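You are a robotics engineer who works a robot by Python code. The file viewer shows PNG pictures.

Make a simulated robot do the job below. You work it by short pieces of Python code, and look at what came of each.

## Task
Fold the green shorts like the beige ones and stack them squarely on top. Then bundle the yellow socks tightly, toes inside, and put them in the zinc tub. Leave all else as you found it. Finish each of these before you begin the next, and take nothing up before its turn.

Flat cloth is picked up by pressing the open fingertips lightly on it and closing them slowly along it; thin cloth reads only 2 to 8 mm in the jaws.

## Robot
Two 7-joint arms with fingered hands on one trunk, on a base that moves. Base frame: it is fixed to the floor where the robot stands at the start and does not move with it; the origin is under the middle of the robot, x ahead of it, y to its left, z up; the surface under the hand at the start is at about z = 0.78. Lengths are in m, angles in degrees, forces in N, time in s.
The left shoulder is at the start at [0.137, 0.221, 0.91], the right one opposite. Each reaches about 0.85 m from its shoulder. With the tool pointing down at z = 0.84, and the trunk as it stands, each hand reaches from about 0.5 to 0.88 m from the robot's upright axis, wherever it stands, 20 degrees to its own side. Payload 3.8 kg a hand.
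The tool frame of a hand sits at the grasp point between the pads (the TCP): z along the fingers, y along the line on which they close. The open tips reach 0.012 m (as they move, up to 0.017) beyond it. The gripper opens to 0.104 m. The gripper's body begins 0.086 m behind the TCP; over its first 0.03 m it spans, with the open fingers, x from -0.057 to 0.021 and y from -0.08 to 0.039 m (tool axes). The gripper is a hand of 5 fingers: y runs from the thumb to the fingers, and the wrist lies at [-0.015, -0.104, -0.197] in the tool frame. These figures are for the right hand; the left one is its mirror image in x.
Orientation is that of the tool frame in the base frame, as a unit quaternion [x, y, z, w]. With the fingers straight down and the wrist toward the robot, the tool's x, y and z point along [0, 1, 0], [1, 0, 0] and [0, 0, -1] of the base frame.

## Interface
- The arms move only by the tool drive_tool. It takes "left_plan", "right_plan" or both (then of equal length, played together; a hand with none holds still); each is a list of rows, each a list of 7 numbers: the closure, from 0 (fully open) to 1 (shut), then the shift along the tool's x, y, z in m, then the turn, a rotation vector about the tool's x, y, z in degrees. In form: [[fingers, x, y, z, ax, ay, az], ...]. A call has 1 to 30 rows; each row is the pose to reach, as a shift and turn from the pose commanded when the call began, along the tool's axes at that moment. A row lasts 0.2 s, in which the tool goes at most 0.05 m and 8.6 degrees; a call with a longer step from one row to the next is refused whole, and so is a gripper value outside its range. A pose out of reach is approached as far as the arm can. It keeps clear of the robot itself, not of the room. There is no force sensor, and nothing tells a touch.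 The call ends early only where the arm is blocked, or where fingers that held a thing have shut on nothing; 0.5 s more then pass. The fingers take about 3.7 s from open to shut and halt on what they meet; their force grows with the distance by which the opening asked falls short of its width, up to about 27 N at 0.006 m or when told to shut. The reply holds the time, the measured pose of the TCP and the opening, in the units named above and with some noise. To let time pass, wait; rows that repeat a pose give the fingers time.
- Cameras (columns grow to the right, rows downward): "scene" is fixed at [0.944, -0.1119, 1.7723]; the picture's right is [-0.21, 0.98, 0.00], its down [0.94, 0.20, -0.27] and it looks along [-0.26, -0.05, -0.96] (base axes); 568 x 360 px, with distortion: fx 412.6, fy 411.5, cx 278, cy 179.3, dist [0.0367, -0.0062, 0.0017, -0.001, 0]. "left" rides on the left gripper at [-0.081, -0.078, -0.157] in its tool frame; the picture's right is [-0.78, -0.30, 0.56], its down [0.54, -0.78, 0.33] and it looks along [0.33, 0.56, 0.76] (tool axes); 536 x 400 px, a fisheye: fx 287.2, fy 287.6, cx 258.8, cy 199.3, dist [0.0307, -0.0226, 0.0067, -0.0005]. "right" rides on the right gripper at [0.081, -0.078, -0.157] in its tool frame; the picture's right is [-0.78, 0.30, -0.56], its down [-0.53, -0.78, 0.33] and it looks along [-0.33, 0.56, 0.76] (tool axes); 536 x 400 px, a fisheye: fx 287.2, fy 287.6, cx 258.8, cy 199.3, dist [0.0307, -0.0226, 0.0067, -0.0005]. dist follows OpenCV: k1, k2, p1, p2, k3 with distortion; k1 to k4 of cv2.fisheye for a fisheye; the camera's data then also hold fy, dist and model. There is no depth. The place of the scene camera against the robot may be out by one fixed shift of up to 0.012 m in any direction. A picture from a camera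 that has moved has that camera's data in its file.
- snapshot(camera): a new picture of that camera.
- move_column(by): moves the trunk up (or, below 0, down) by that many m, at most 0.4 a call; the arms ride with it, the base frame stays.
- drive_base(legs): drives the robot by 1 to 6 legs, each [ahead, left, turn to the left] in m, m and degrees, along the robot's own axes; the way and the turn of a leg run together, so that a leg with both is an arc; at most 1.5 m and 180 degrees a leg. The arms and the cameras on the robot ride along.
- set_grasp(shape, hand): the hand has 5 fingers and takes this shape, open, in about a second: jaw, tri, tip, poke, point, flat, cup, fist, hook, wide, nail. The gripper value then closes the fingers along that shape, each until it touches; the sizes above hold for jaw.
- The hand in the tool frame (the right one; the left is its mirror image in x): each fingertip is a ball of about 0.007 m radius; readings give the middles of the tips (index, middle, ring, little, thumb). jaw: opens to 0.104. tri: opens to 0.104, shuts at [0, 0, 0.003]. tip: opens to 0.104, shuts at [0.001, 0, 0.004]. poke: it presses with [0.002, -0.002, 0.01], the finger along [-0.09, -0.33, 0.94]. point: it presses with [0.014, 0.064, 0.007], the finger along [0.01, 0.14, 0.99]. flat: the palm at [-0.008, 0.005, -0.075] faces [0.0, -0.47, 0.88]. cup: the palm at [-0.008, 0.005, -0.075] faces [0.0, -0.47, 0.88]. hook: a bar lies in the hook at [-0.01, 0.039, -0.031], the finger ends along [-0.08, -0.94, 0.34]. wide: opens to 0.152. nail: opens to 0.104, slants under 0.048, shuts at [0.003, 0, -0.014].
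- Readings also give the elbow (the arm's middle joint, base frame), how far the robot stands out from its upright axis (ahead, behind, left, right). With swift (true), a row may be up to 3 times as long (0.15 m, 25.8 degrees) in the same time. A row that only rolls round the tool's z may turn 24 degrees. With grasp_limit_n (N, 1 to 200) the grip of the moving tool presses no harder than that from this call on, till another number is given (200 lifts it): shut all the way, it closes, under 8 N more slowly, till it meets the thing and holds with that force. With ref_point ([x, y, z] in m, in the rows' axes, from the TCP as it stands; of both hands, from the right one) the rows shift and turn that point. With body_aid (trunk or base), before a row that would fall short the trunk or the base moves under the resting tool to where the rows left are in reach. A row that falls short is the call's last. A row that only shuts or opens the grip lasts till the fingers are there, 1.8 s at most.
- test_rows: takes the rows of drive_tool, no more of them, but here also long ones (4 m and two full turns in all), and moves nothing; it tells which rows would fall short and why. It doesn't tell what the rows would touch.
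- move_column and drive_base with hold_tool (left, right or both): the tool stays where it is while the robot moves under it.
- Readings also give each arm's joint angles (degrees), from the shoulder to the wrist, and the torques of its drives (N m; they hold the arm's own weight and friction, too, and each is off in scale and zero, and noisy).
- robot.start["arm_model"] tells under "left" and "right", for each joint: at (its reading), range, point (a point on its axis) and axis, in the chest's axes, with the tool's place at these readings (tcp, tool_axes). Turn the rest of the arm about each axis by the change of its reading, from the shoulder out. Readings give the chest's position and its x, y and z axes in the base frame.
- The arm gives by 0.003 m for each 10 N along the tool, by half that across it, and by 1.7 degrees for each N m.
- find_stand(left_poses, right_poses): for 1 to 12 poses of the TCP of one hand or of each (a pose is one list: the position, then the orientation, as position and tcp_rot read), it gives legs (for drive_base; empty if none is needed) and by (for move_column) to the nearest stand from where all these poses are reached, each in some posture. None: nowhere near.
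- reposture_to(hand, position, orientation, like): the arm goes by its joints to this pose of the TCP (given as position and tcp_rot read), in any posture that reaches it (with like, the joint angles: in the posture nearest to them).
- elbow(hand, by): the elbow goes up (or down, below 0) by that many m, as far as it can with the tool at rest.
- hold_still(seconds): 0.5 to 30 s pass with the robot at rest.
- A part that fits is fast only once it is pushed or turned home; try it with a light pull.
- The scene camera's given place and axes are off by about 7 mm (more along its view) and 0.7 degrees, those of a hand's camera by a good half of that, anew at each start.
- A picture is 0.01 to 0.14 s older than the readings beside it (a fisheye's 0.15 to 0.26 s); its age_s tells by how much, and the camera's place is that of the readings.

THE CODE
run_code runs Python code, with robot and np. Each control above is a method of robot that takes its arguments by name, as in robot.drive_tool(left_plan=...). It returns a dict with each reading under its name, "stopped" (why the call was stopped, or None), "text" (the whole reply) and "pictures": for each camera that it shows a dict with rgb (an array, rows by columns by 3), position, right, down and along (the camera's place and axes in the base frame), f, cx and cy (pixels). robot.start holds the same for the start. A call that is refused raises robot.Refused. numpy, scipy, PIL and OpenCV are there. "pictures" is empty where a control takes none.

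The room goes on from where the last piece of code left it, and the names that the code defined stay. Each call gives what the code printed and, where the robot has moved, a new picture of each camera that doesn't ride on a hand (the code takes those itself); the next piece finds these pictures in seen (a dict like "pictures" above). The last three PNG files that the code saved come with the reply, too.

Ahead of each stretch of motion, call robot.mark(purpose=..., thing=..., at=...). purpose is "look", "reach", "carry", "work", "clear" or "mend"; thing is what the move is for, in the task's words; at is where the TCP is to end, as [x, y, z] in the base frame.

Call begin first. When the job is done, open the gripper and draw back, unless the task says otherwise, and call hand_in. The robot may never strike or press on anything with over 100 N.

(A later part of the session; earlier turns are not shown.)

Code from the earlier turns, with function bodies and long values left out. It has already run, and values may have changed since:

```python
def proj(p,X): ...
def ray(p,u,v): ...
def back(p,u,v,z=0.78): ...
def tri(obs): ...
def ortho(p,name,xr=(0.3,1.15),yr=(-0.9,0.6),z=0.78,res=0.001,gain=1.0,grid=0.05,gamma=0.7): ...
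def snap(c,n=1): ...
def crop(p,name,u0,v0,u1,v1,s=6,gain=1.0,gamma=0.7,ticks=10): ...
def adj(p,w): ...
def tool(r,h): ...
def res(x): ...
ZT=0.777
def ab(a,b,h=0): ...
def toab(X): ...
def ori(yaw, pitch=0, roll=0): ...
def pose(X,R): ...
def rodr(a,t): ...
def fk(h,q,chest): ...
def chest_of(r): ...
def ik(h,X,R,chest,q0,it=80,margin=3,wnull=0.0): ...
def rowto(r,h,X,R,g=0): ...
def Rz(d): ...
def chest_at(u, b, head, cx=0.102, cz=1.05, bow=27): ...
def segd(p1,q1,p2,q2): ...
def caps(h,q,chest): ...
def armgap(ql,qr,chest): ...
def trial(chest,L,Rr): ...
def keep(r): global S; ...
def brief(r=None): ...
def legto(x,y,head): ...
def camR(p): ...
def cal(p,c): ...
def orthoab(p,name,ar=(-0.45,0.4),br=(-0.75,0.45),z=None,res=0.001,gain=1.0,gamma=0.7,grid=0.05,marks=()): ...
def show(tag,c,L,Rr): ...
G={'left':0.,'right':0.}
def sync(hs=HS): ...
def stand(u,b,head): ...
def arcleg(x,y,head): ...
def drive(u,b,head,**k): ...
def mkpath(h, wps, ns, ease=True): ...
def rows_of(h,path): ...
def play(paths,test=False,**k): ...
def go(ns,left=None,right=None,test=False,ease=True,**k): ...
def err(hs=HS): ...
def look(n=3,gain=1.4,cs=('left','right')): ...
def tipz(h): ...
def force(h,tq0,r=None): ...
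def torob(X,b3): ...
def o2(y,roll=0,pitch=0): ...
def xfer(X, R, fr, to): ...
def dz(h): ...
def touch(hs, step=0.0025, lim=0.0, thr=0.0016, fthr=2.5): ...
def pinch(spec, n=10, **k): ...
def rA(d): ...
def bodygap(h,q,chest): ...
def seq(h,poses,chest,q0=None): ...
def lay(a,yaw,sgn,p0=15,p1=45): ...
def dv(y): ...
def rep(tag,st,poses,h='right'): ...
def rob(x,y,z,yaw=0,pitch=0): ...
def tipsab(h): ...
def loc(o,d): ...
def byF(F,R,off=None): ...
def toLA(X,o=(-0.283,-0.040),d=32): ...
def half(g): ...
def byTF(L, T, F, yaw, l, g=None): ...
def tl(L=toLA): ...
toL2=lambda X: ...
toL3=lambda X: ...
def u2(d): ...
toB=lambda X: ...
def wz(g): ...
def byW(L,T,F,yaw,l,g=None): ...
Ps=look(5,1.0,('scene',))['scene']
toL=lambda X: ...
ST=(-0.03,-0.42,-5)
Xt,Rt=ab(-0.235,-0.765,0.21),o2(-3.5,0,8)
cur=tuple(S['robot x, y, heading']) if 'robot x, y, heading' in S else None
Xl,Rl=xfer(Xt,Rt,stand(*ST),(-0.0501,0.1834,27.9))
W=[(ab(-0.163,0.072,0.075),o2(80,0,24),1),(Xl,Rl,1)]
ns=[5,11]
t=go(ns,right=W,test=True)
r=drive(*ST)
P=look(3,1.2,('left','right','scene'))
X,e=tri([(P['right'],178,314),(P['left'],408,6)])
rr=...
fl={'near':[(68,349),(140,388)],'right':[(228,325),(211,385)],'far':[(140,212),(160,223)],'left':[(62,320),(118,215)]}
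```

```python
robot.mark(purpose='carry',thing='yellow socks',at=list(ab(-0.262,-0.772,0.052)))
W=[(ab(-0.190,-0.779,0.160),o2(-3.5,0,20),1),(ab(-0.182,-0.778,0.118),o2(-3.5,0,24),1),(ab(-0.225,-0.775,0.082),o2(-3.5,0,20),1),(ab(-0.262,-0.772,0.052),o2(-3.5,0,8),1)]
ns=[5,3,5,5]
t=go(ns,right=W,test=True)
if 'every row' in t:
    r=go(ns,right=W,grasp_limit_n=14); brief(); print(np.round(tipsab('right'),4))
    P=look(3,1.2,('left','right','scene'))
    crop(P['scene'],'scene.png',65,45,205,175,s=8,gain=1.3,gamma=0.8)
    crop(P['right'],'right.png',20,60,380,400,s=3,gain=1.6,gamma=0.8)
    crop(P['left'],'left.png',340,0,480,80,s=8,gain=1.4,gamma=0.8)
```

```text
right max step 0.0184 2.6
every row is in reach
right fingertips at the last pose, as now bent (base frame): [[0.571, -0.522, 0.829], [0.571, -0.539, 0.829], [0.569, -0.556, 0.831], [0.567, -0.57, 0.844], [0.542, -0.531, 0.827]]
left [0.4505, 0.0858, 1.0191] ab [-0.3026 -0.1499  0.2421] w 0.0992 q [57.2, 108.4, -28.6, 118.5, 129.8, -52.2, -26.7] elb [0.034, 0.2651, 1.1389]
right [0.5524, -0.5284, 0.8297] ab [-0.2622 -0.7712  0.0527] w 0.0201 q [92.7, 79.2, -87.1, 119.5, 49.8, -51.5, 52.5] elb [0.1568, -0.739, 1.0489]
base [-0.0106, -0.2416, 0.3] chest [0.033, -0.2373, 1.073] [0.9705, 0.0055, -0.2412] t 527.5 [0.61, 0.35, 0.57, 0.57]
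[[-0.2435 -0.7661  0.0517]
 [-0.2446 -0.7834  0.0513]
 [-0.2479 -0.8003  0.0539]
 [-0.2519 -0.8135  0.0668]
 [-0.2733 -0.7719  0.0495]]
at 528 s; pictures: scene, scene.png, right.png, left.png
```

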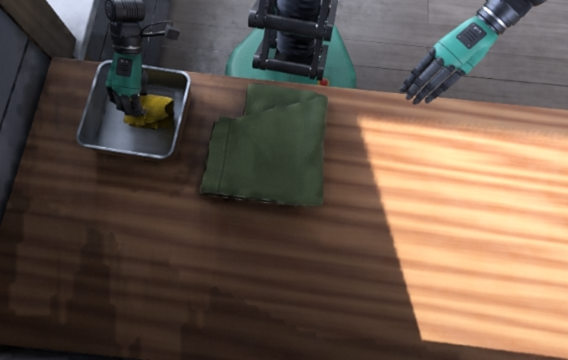

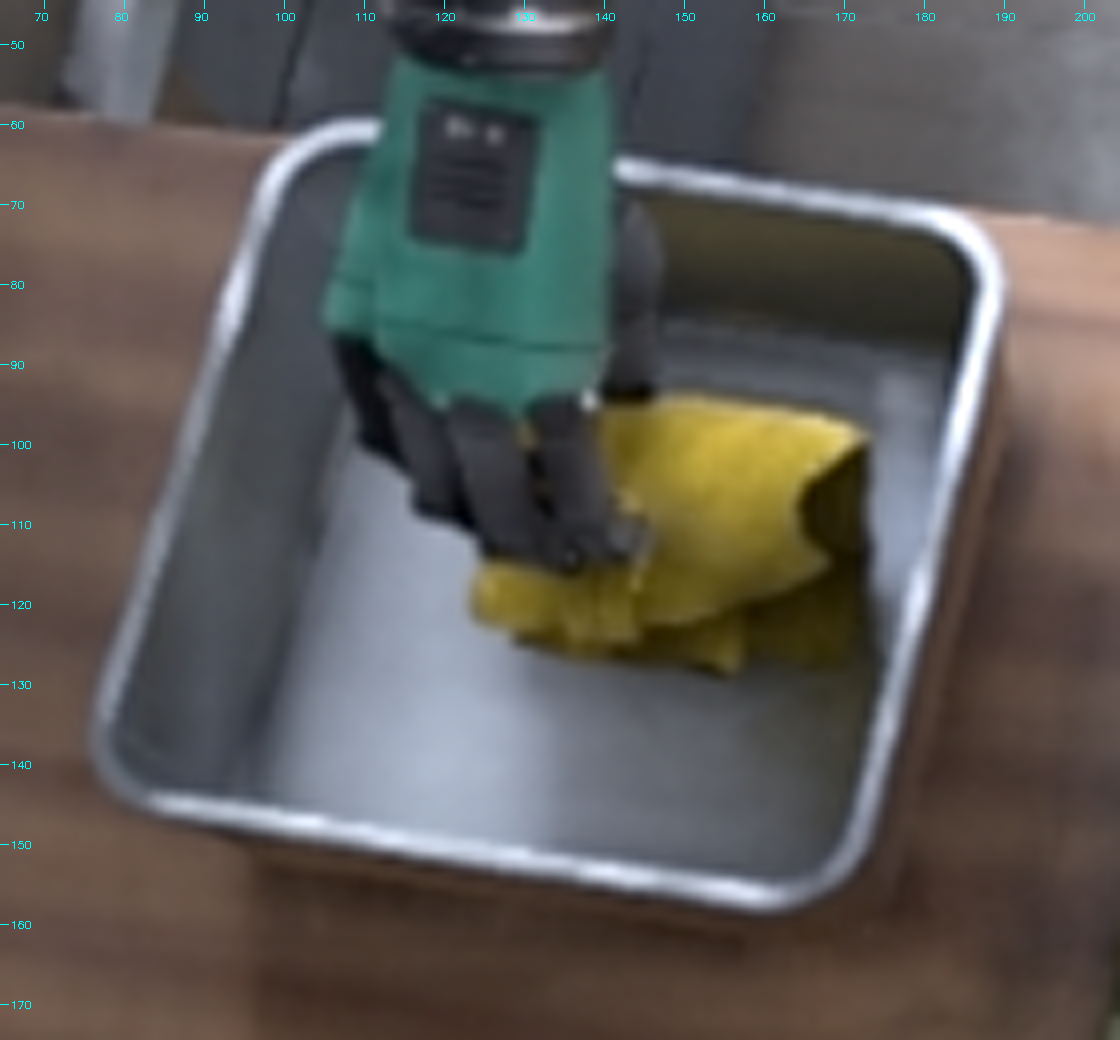

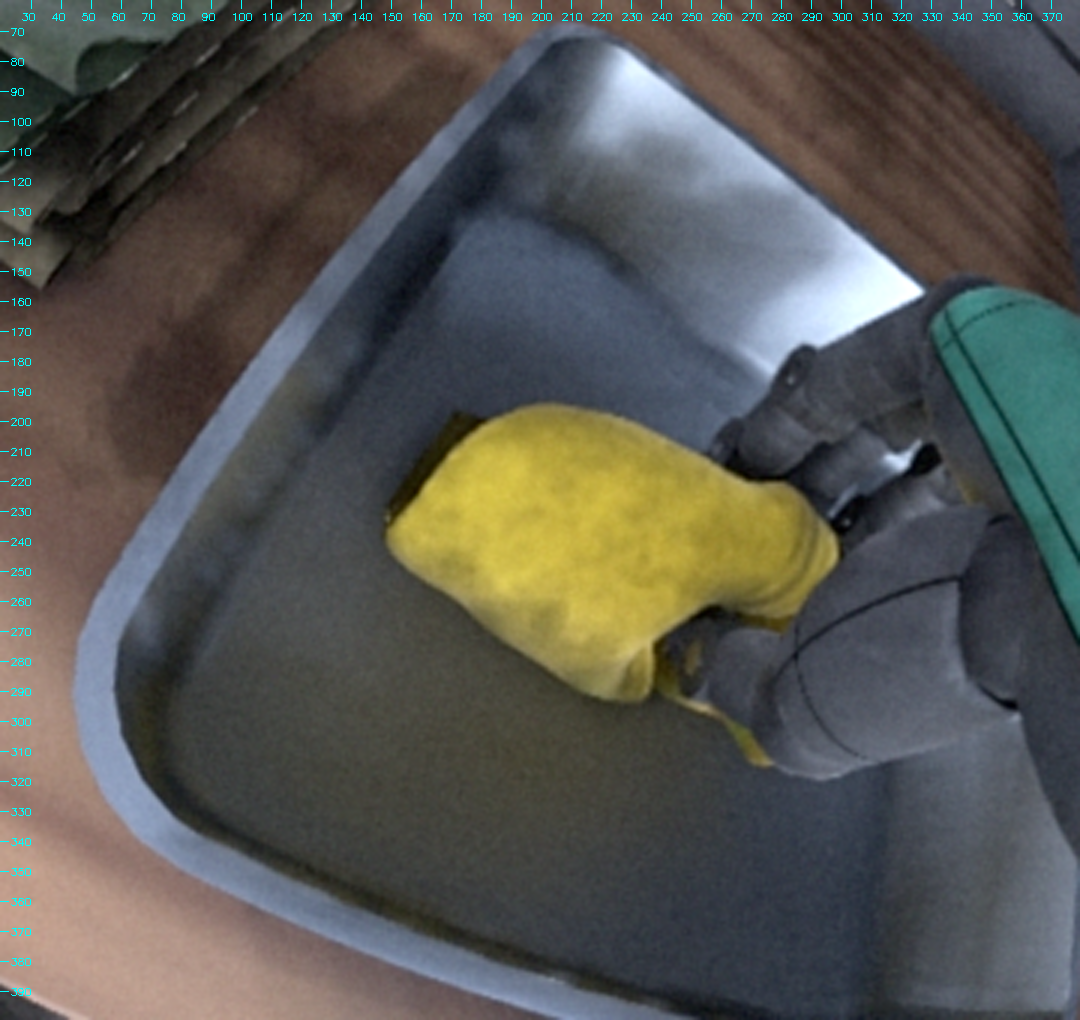

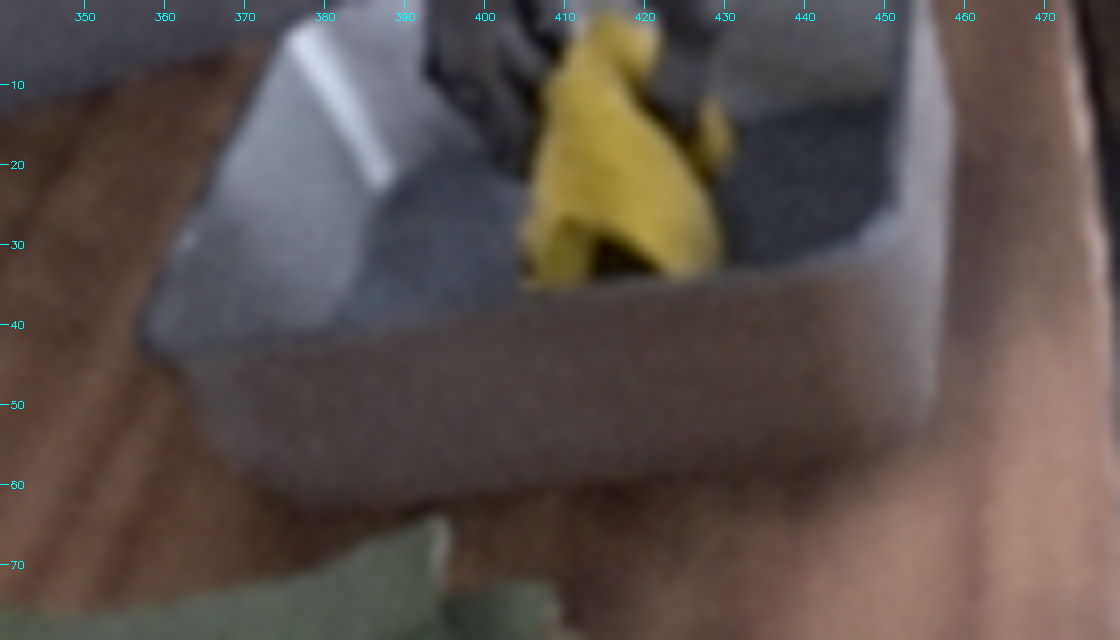

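```python
rr={'left':[(55,270),(120,167),(185,90)],'near':[(80,345),(150,372),(230,396)]}
for H in (0.07,0.08):
    print(H,{k:[toab(back(P['right'],*uv,ZT+H))[:2].round(3).tolist() for uv in v] for k,v in rr.items()})
fl={'near':[(100,337),(150,362),(230,390)],'left':[(82,280),(130,200),(168,140)],'right':[(312,330),(310,385)],'cuffA':[(171,197)]}
print({k:[toab(back(P['right'],*uv,ZT+0.004))[:2].round(3).tolist() for uv in v] for k,v in fl.items()})
X,e=tri([(P['right'],148,237),(P['scene'],173,99)]); print('rear-left corner',toab(X).round(3),np.round(e,4))
W=[(ab(-0.278,-0.769,0.043),o2(-3.5,0,-10),1),(ab(-0.300,-0.760,0.047),o2(-3.5,0,-33),1),(ab(-0.319,-0.747,0.045),o2(-3.5,0,-54),1)]
ns=[4,4,5]
t=go(ns,right=W,test=True,ease=False)
```

```text
0.07 {'left': [[-0.33, -0.669], [-0.268, -0.671], [-0.183, -0.676]], 'near': [[-0.354, -0.69], [-0.353, -0.722], [-0.354, -0.764]]}
0.08 {'left': [[-0.332, -0.67], [-0.275, -0.672], [-0.196, -0.676]], 'near': [[-0.354, -0.69], [-0.353, -0.719], [-0.354, -0.757]]}
{'near': [[-0.343, -0.704], [-0.346, -0.74], [-0.35, -0.803]], 'left': [[-0.314, -0.679], [-0.244, -0.684], [-0.171, -0.686]], 'right': [[-0.28, -0.879], [-0.333, -0.885]], 'cuffA': [[-0.223, -0.712]]}
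rear-left corner [-0.283 -0.704  0.047] [0.0015 0.0015]
right max step 0.0065 5.8
every row is in reach
right fingertips at the last pose, as now bent (base frame): [[0.501, -0.503, 0.806], [0.501, -0.52, 0.806], [0.503, -0.537, 0.809], [0.513, -0.55, 0.818], [0.486, -0.511, 0.831]]
at 528 s; pictures: scene
```

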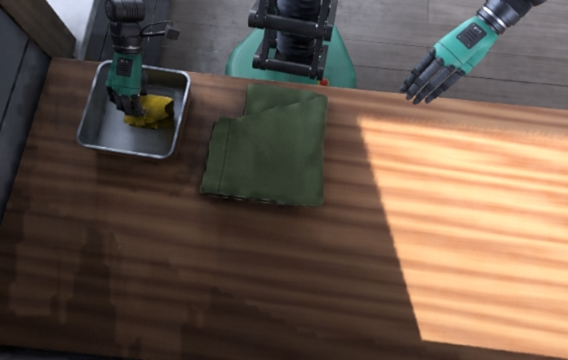

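```python
robot.mark(purpose='carry',thing='yellow socks',at=list(ab(-0.319,-0.747,0.045)))
r=go(ns,right=W,ease=False,grasp_limit_n=14); brief(); print(np.round(tipsab('right'),4))
P=look(3,1.2,('left','right','scene'))
crop(P['scene'],'scene.png',65,45,205,175,s=8,gain=1.3,gamma=0.8)
crop(P['right'],'right.png',80,80,400,380,s=3,gain=1.6,gamma=0.8)
crop(P['left'],'left.png',340,0,480,80,s=8,gain=1.4,gamma=0.8)
```

```text
left [0.4504, 0.0857, 1.0192] ab [-0.3027 -0.15    0.2422] w 0.0992 q [57.2, 108.4, -28.5, 118.5, 129.8, -52.2, -26.7] elb [0.0341, 0.2649, 1.1381]
right [0.4934, -0.5089, 0.8228] ab [-0.319  -0.7459  0.0458] w 0.0167 q [100.6, 48.0, -91.4, 76.8, 96.4, -100.4, 27.4] elb [0.2911, -0.6543, 1.0502]
base [-0.0106, -0.2416, 0.3] chest [0.0331, -0.2374, 1.0726] [0.9703, 0.0055, -0.2418] t 530.7 [0.65, 0.35, 0.57, 0.48]
[[-0.3122 -0.7405  0.0304]
 [-0.3126 -0.757   0.0313]
 [-0.3134 -0.7743  0.034 ]
 [-0.3046 -0.7898  0.0419]
 [-0.3281 -0.7451  0.0557]]
at 531 s; pictures: scene, scene.png, right.png, left.png
```

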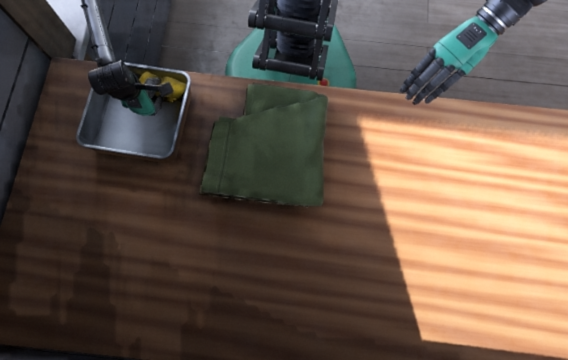

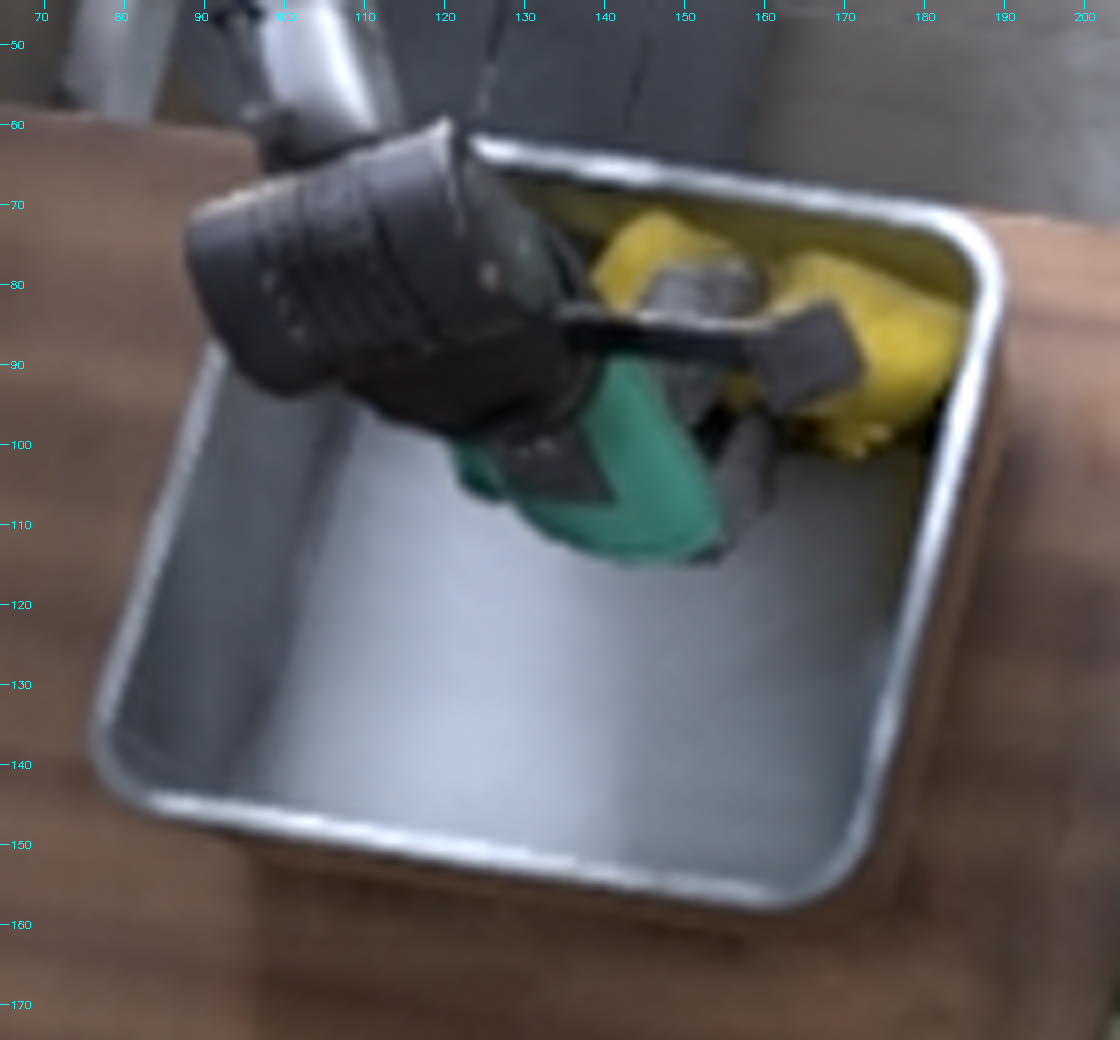

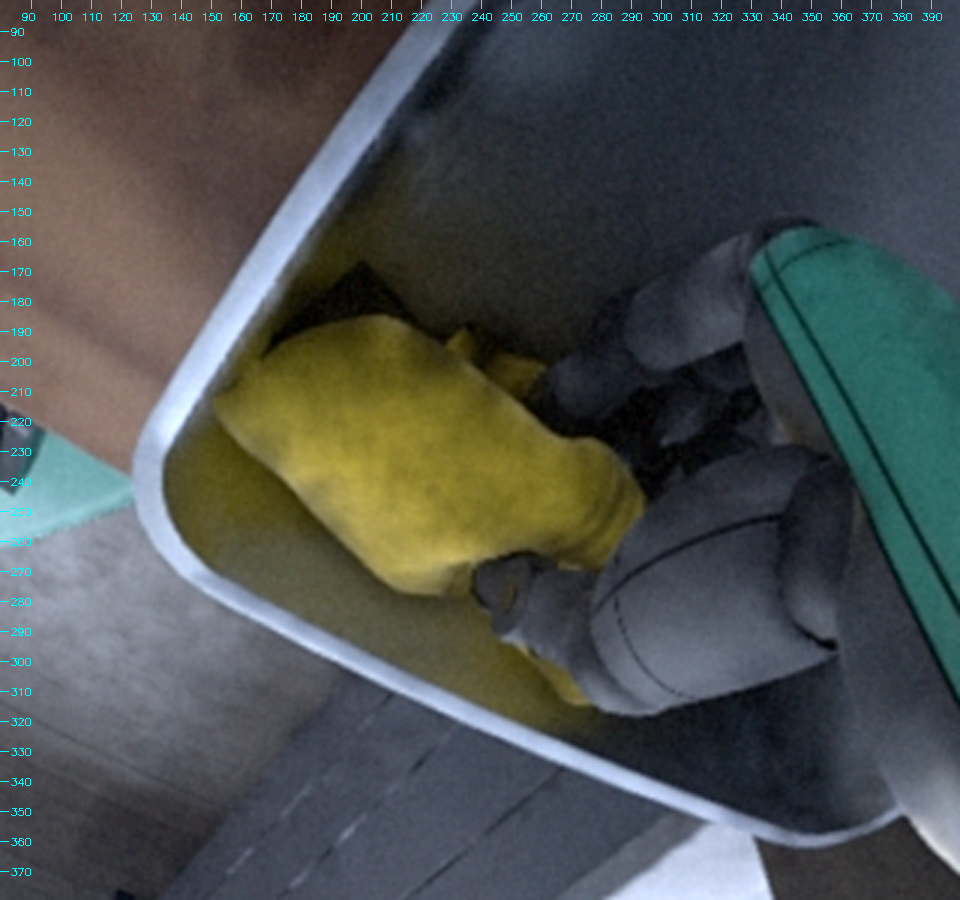

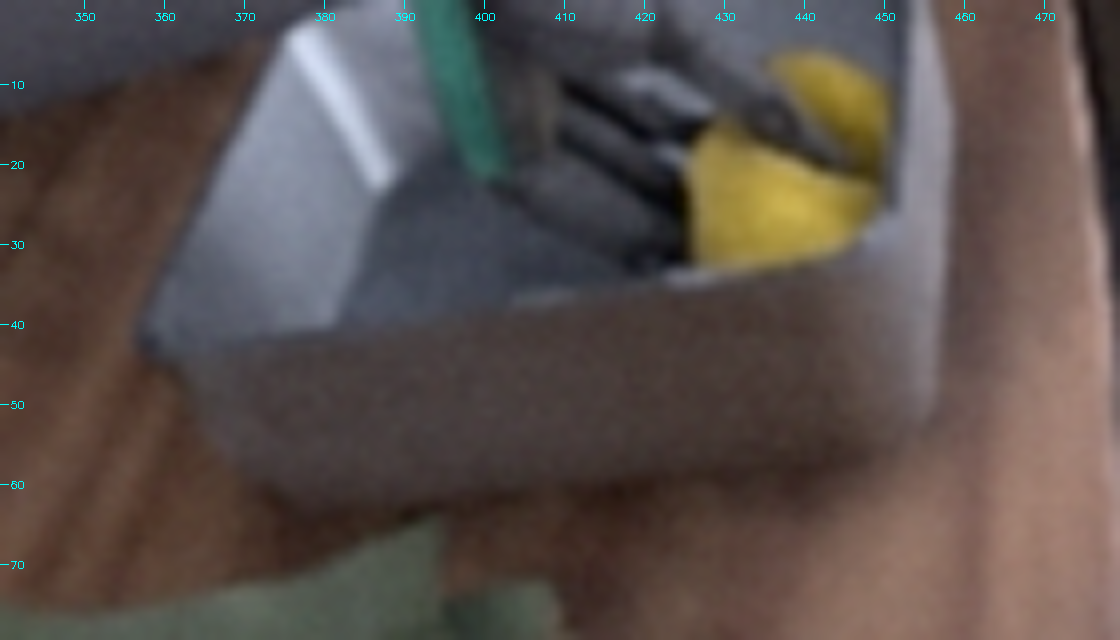

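```python
o9=(-0.319,-0.746); d9=-3.5
L=loc(o9,d9); toL=lambda X: toLA(X,o9,d9)
robot.mark(purpose='clear',thing='yellow socks',at=list(L(0.044,0,0.043)))
W=[byW(L,(-0.005,0.053),(0.028,0.024),-3.5,0.0),
   byW(L,(0.001,0.048),(0.058,0.026),-3.5,0.0),
   byW(L,(0.002,0.043),(0.083,0.039),-3.5,0.0)]
ns=[5,4,4]
t=go(ns,right=W,test=True,ease=False)
if 'every row' in t:
    r=go(ns,right=W,ease=False); brief(); tl(toL)
    P=look(3,1.2,('left','right','scene'))
    crop(P['scene'],'scene.png',65,45,205,175,s=8,gain=1.3,gamma=0.8)
    crop(P['right'],'right.png',60,150,380,400,s=3,gain=1.6,gamma=0.8)
    crop(P['left'],'left.png',340,0,480,80,s=8,gain=1.4,gamma=0.8)
```

```text
right max step 0.0045 5.1
every row is in reach
right fingertips at the last pose, as now bent (base frame): [[0.552, -0.5, 0.819], [0.552, -0.517, 0.819], [0.55, -0.534, 0.821], [0.552, -0.549, 0.834], [0.523, -0.507, 0.821]]
left [0.4504, 0.0858, 1.0191] ab [-0.3027 -0.1499  0.2421] w 0.0992 q [57.2, 108.4, -28.6, 118.5, 129.8, -52.1, -26.7] elb [0.034, 0.2651, 1.139]
right [0.5365, -0.5063, 0.8228] ab [-0.2758 -0.7476  0.0458] w 0.0698 q [97.1, 73.4, -89.0, 116.6, 60.6, -61.5, 48.9] elb [0.1858, -0.729, 1.0509]
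base [-0.0106, -0.2416, 0.3] chest [0.0329, -0.2373, 1.0732] [0.9705, 0.0055, -0.241] t 534.1 [0.62, 0.35, 0.57, 0.56]
[[ 0.083   0.0075  0.0398]
 [ 0.0843 -0.0097  0.0399]
 [ 0.0852 -0.0267  0.0441]
 [ 0.0848 -0.0412  0.0561]
 [-0.0028  0.0008  0.0469]]
at 535 s; pictures: scene, scene.png, right.png, left.png
```

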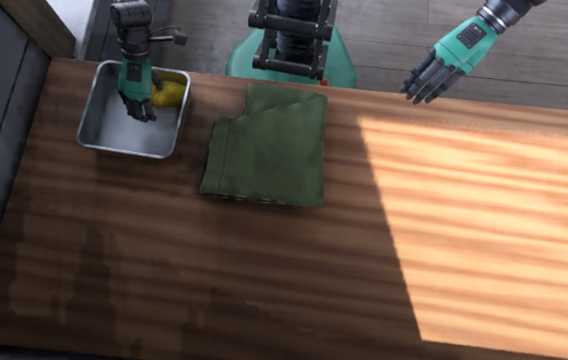

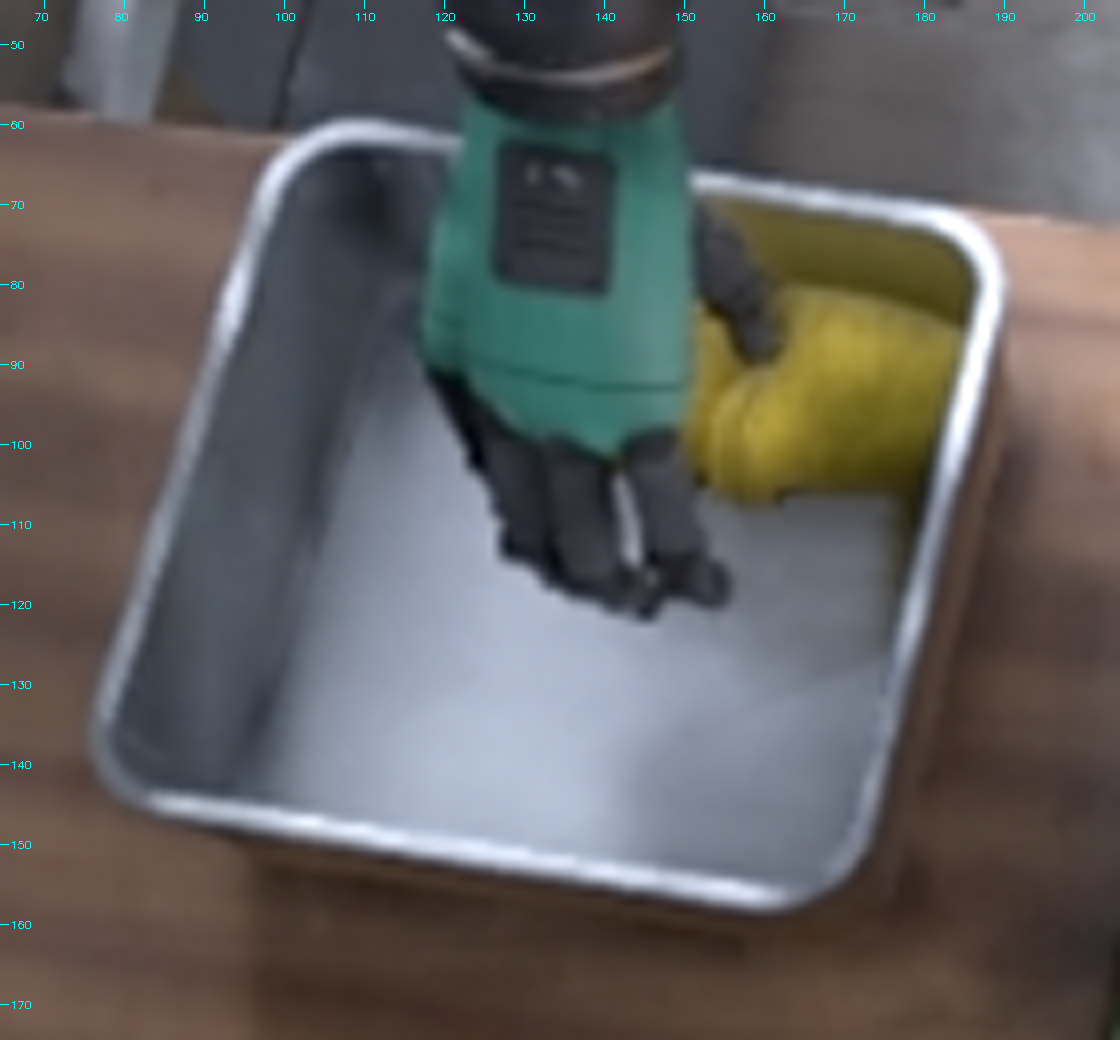

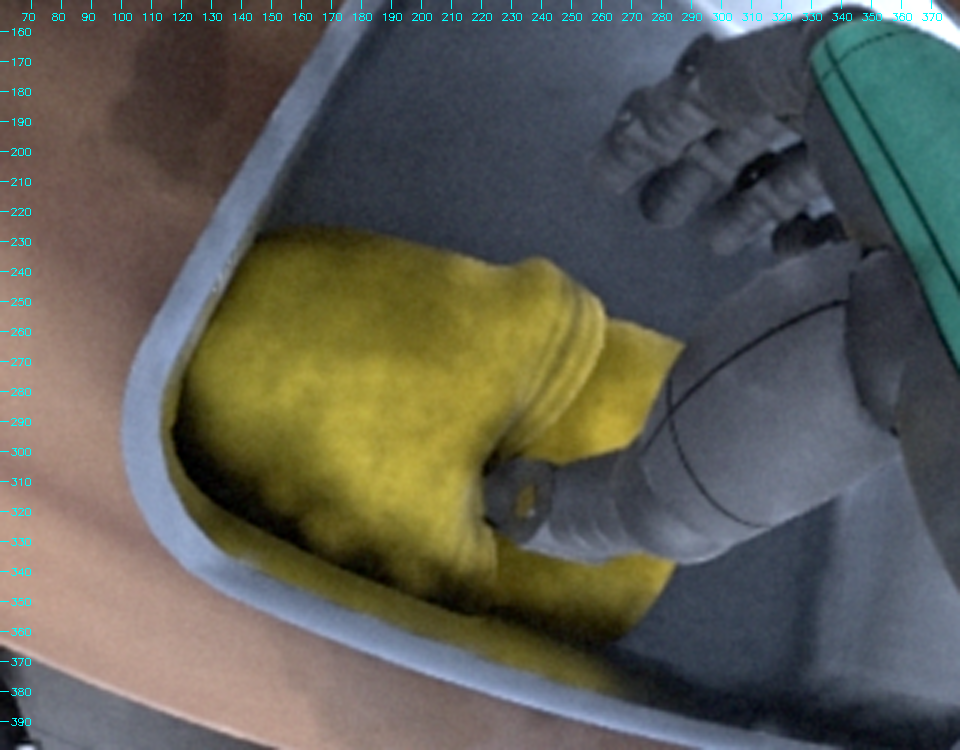

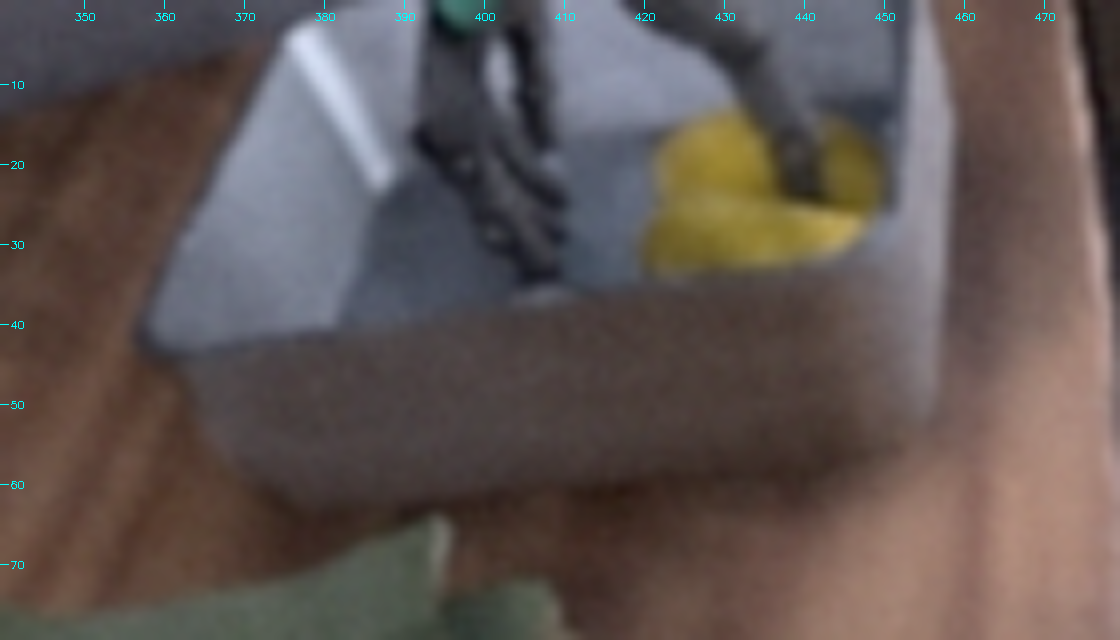

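```python
Xe=ab(-0.29,-0.765,0.21)
robot.mark(purpose='clear',thing='yellow socks',at=list(Xe))
g0=G['right']
W=[(ab(-0.276,-0.748,0.105),o2(-3.5,0,-1),g0),(Xe,o2(-3.5,0,0),0.0)]
ns=[5,9]
t=go(ns,right=W,test=True)
if 'every row' in t:
    r=go(ns,right=W); keep(robot.hold_still(seconds=2)); brief()
    P=look(4,1.2,('left','right','scene'))
    crop(P['scene'],'scene.png',95,45,215,145,s=10,gain=1.3,gamma=0.8)
    crop(P['right'],'right.png',40,200,280,400,s=5,gain=1.6,gamma=0.8)
    crop(P['left'],'left.png',340,0,480,80,s=8,gain=1.4,gamma=0.8)
```

```text
right max step 0.0148 0.4
every row is in reach
right fingertips at the last pose, as now bent (base frame): [[0.564, -0.517, 0.984], [0.565, -0.534, 0.984], [0.566, -0.551, 0.988], [0.567, -0.565, 1.0], [0.482, -0.525, 0.985]]
left [0.4504, 0.0857, 1.0192] ab [-0.3027 -0.15    0.2422] w 0.0992 q [57.1, 108.4, -28.6, 118.5, 129.7, -52.1, -26.7] elb [0.034, 0.2651, 1.139]
right [0.5244, -0.5242, 0.9873] ab [-0.2896 -0.7642  0.2103] w 0.1519 q [111.3, 76.0, -77.1, 116.7, 77.2, -78.1, 39.6] elb [0.1709, -0.734, 1.083]
base [-0.0106, -0.2416, 0.3] chest [0.0328, -0.2374, 1.0734] [0.9706, 0.0055, -0.2407] t 540.1 [0.63, 0.35, 0.57, 0.57]
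at 540 s; pictures: scene, scene.png, right.png, left.png
```

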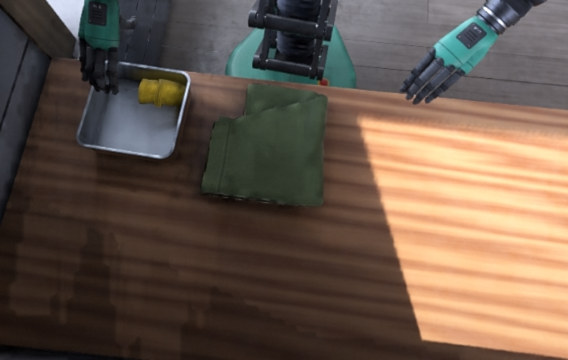

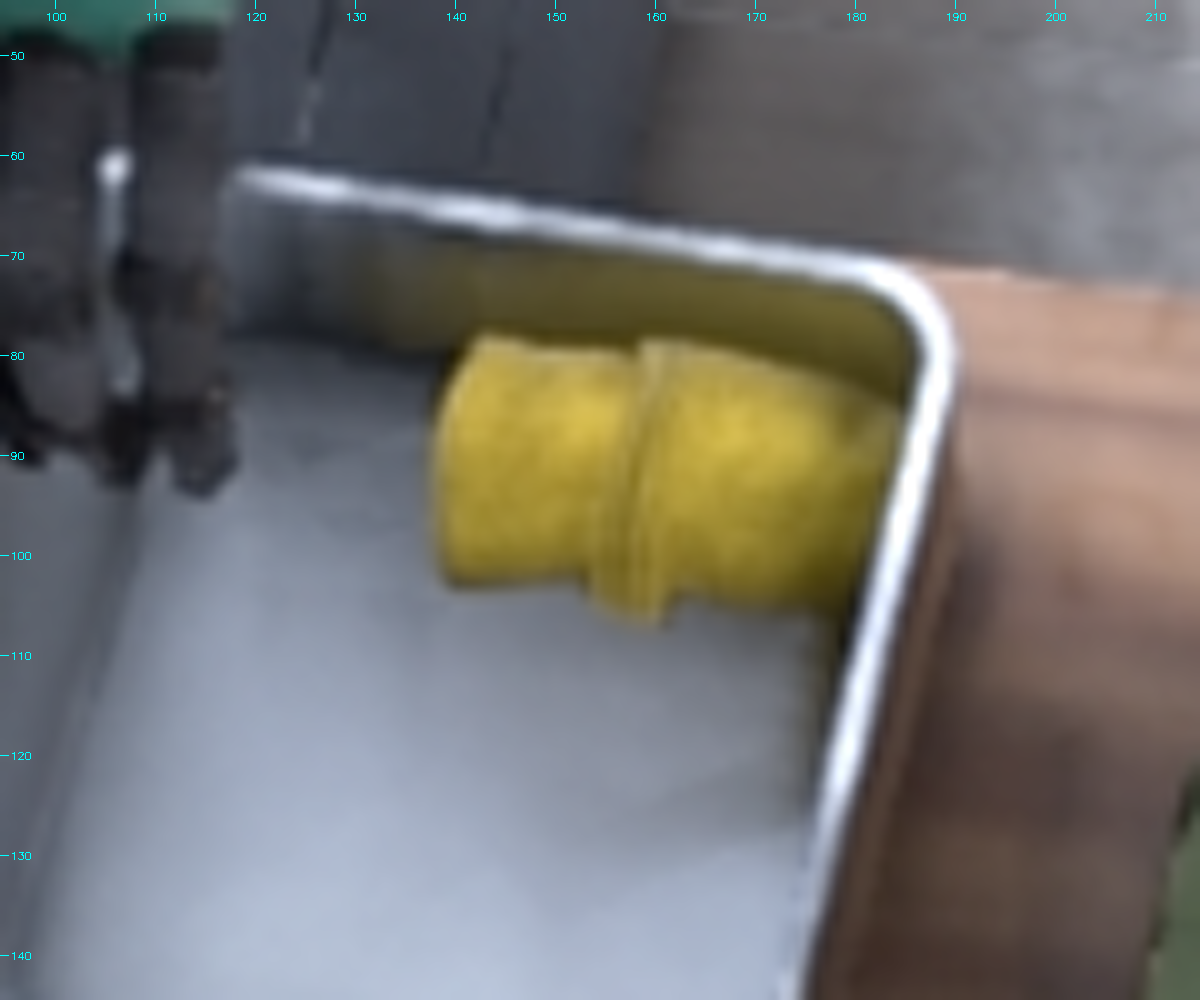

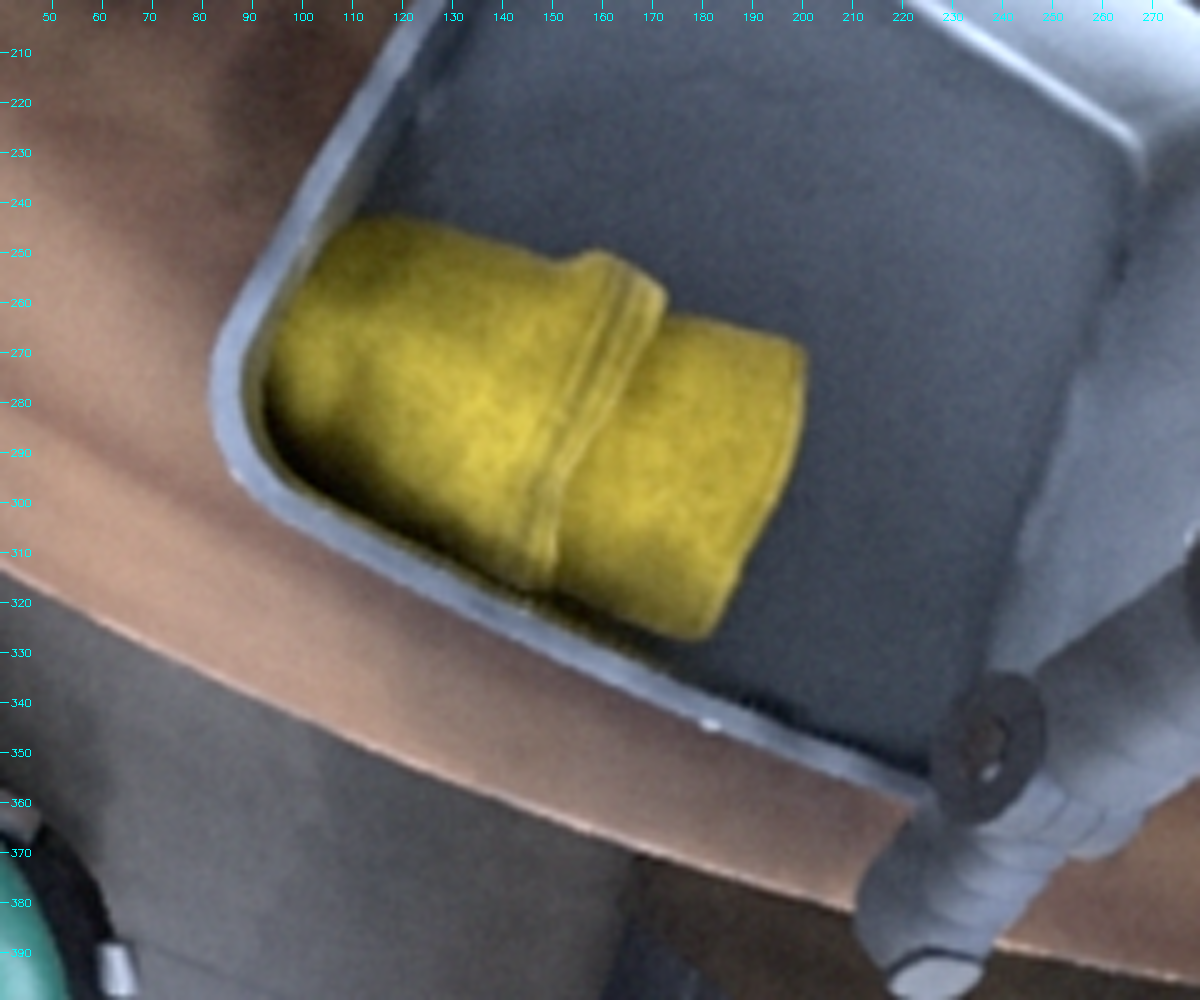

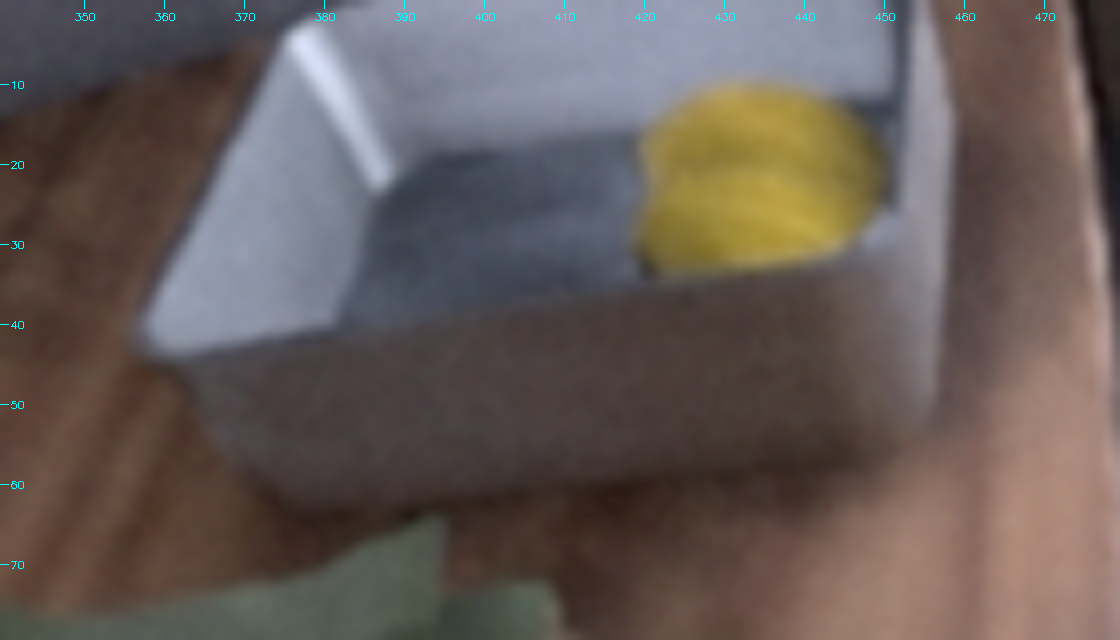

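```python
for nm,uv,h in [('leftEnd',(93,275),0.035),('rightFront',(200,269),0.025),('rightRear',(180,327),0.03),('frontMid',(160,250),0.025),('rearMid',(146,318),0.035),('frontLeft',(117,243),0.02)]:
    print(nm,toab(back(P['right'],*uv,ZT+h)).round(3))
P2=look(5,1.2,('left','scene'))
orthoab(P2['scene'],'scene.png',ar=(-0.45,0.05),br=(-1.0,-0.2),z=ZT+0.045,res=0.0007,gain=1.3,gamma=0.8)
crop(P2['left'],'left.png',260,40,490,220,s=5,gain=1.3,gamma=0.8)
d=np.abs(P2['scene']['rgb'].astype(int)-Ps['rgb'].astype(int)).mean(2)
print('change over stack',d[85:210,200:330].mean().round(2),'over far rim',d[140:160,80:170].mean().round(2))
```

```text
leftEnd [-0.328 -0.676  0.035]
rightFront [-0.262 -0.793  0.025]
rightRear [-0.341 -0.792  0.03 ]
frontMid [-0.263 -0.736  0.025]
rearMid [-0.346 -0.749  0.035]
frontLeft [-0.279 -0.685  0.02 ]
change over stack 5.86 over far rim 19.4
at 540 s; pictures: scene.png, left.png
```

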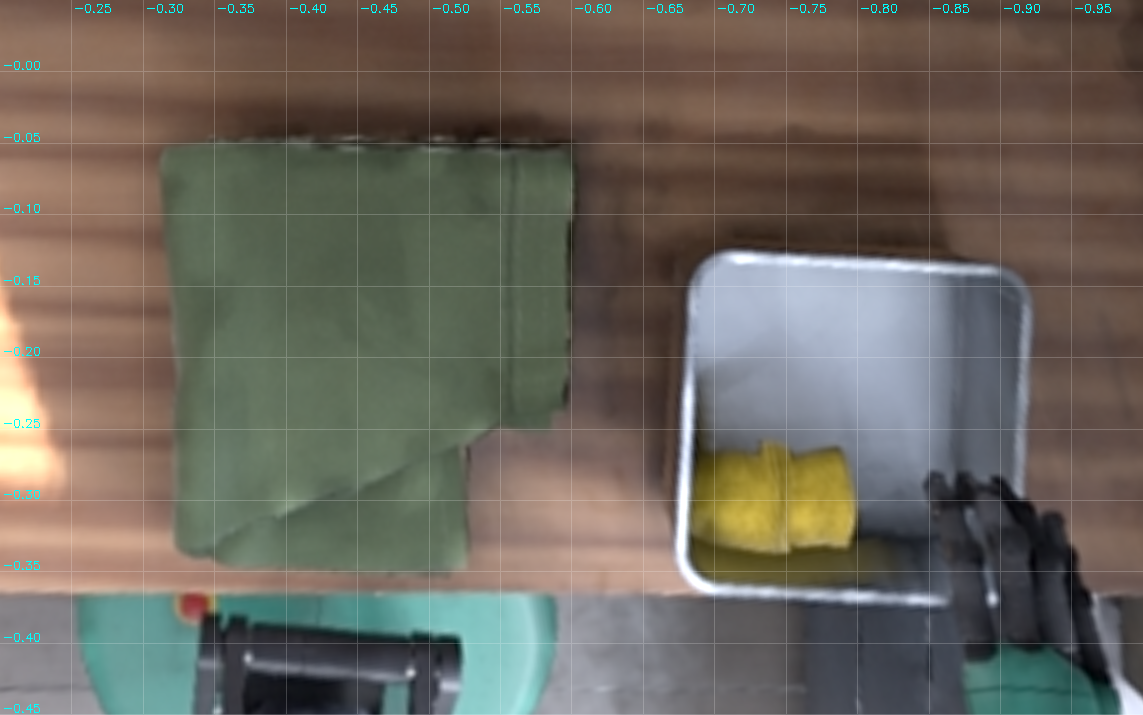

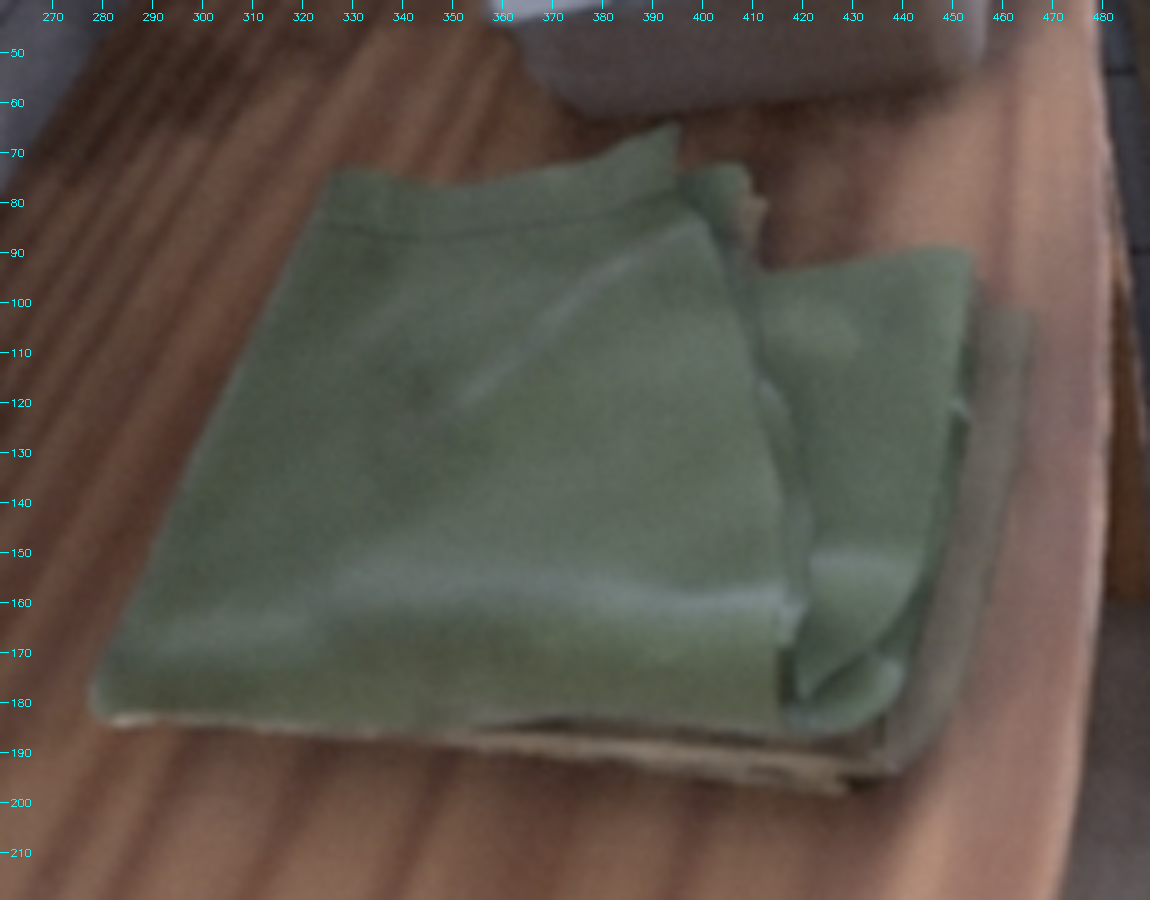

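Request:
hand_in()

```text
Handed in.
```

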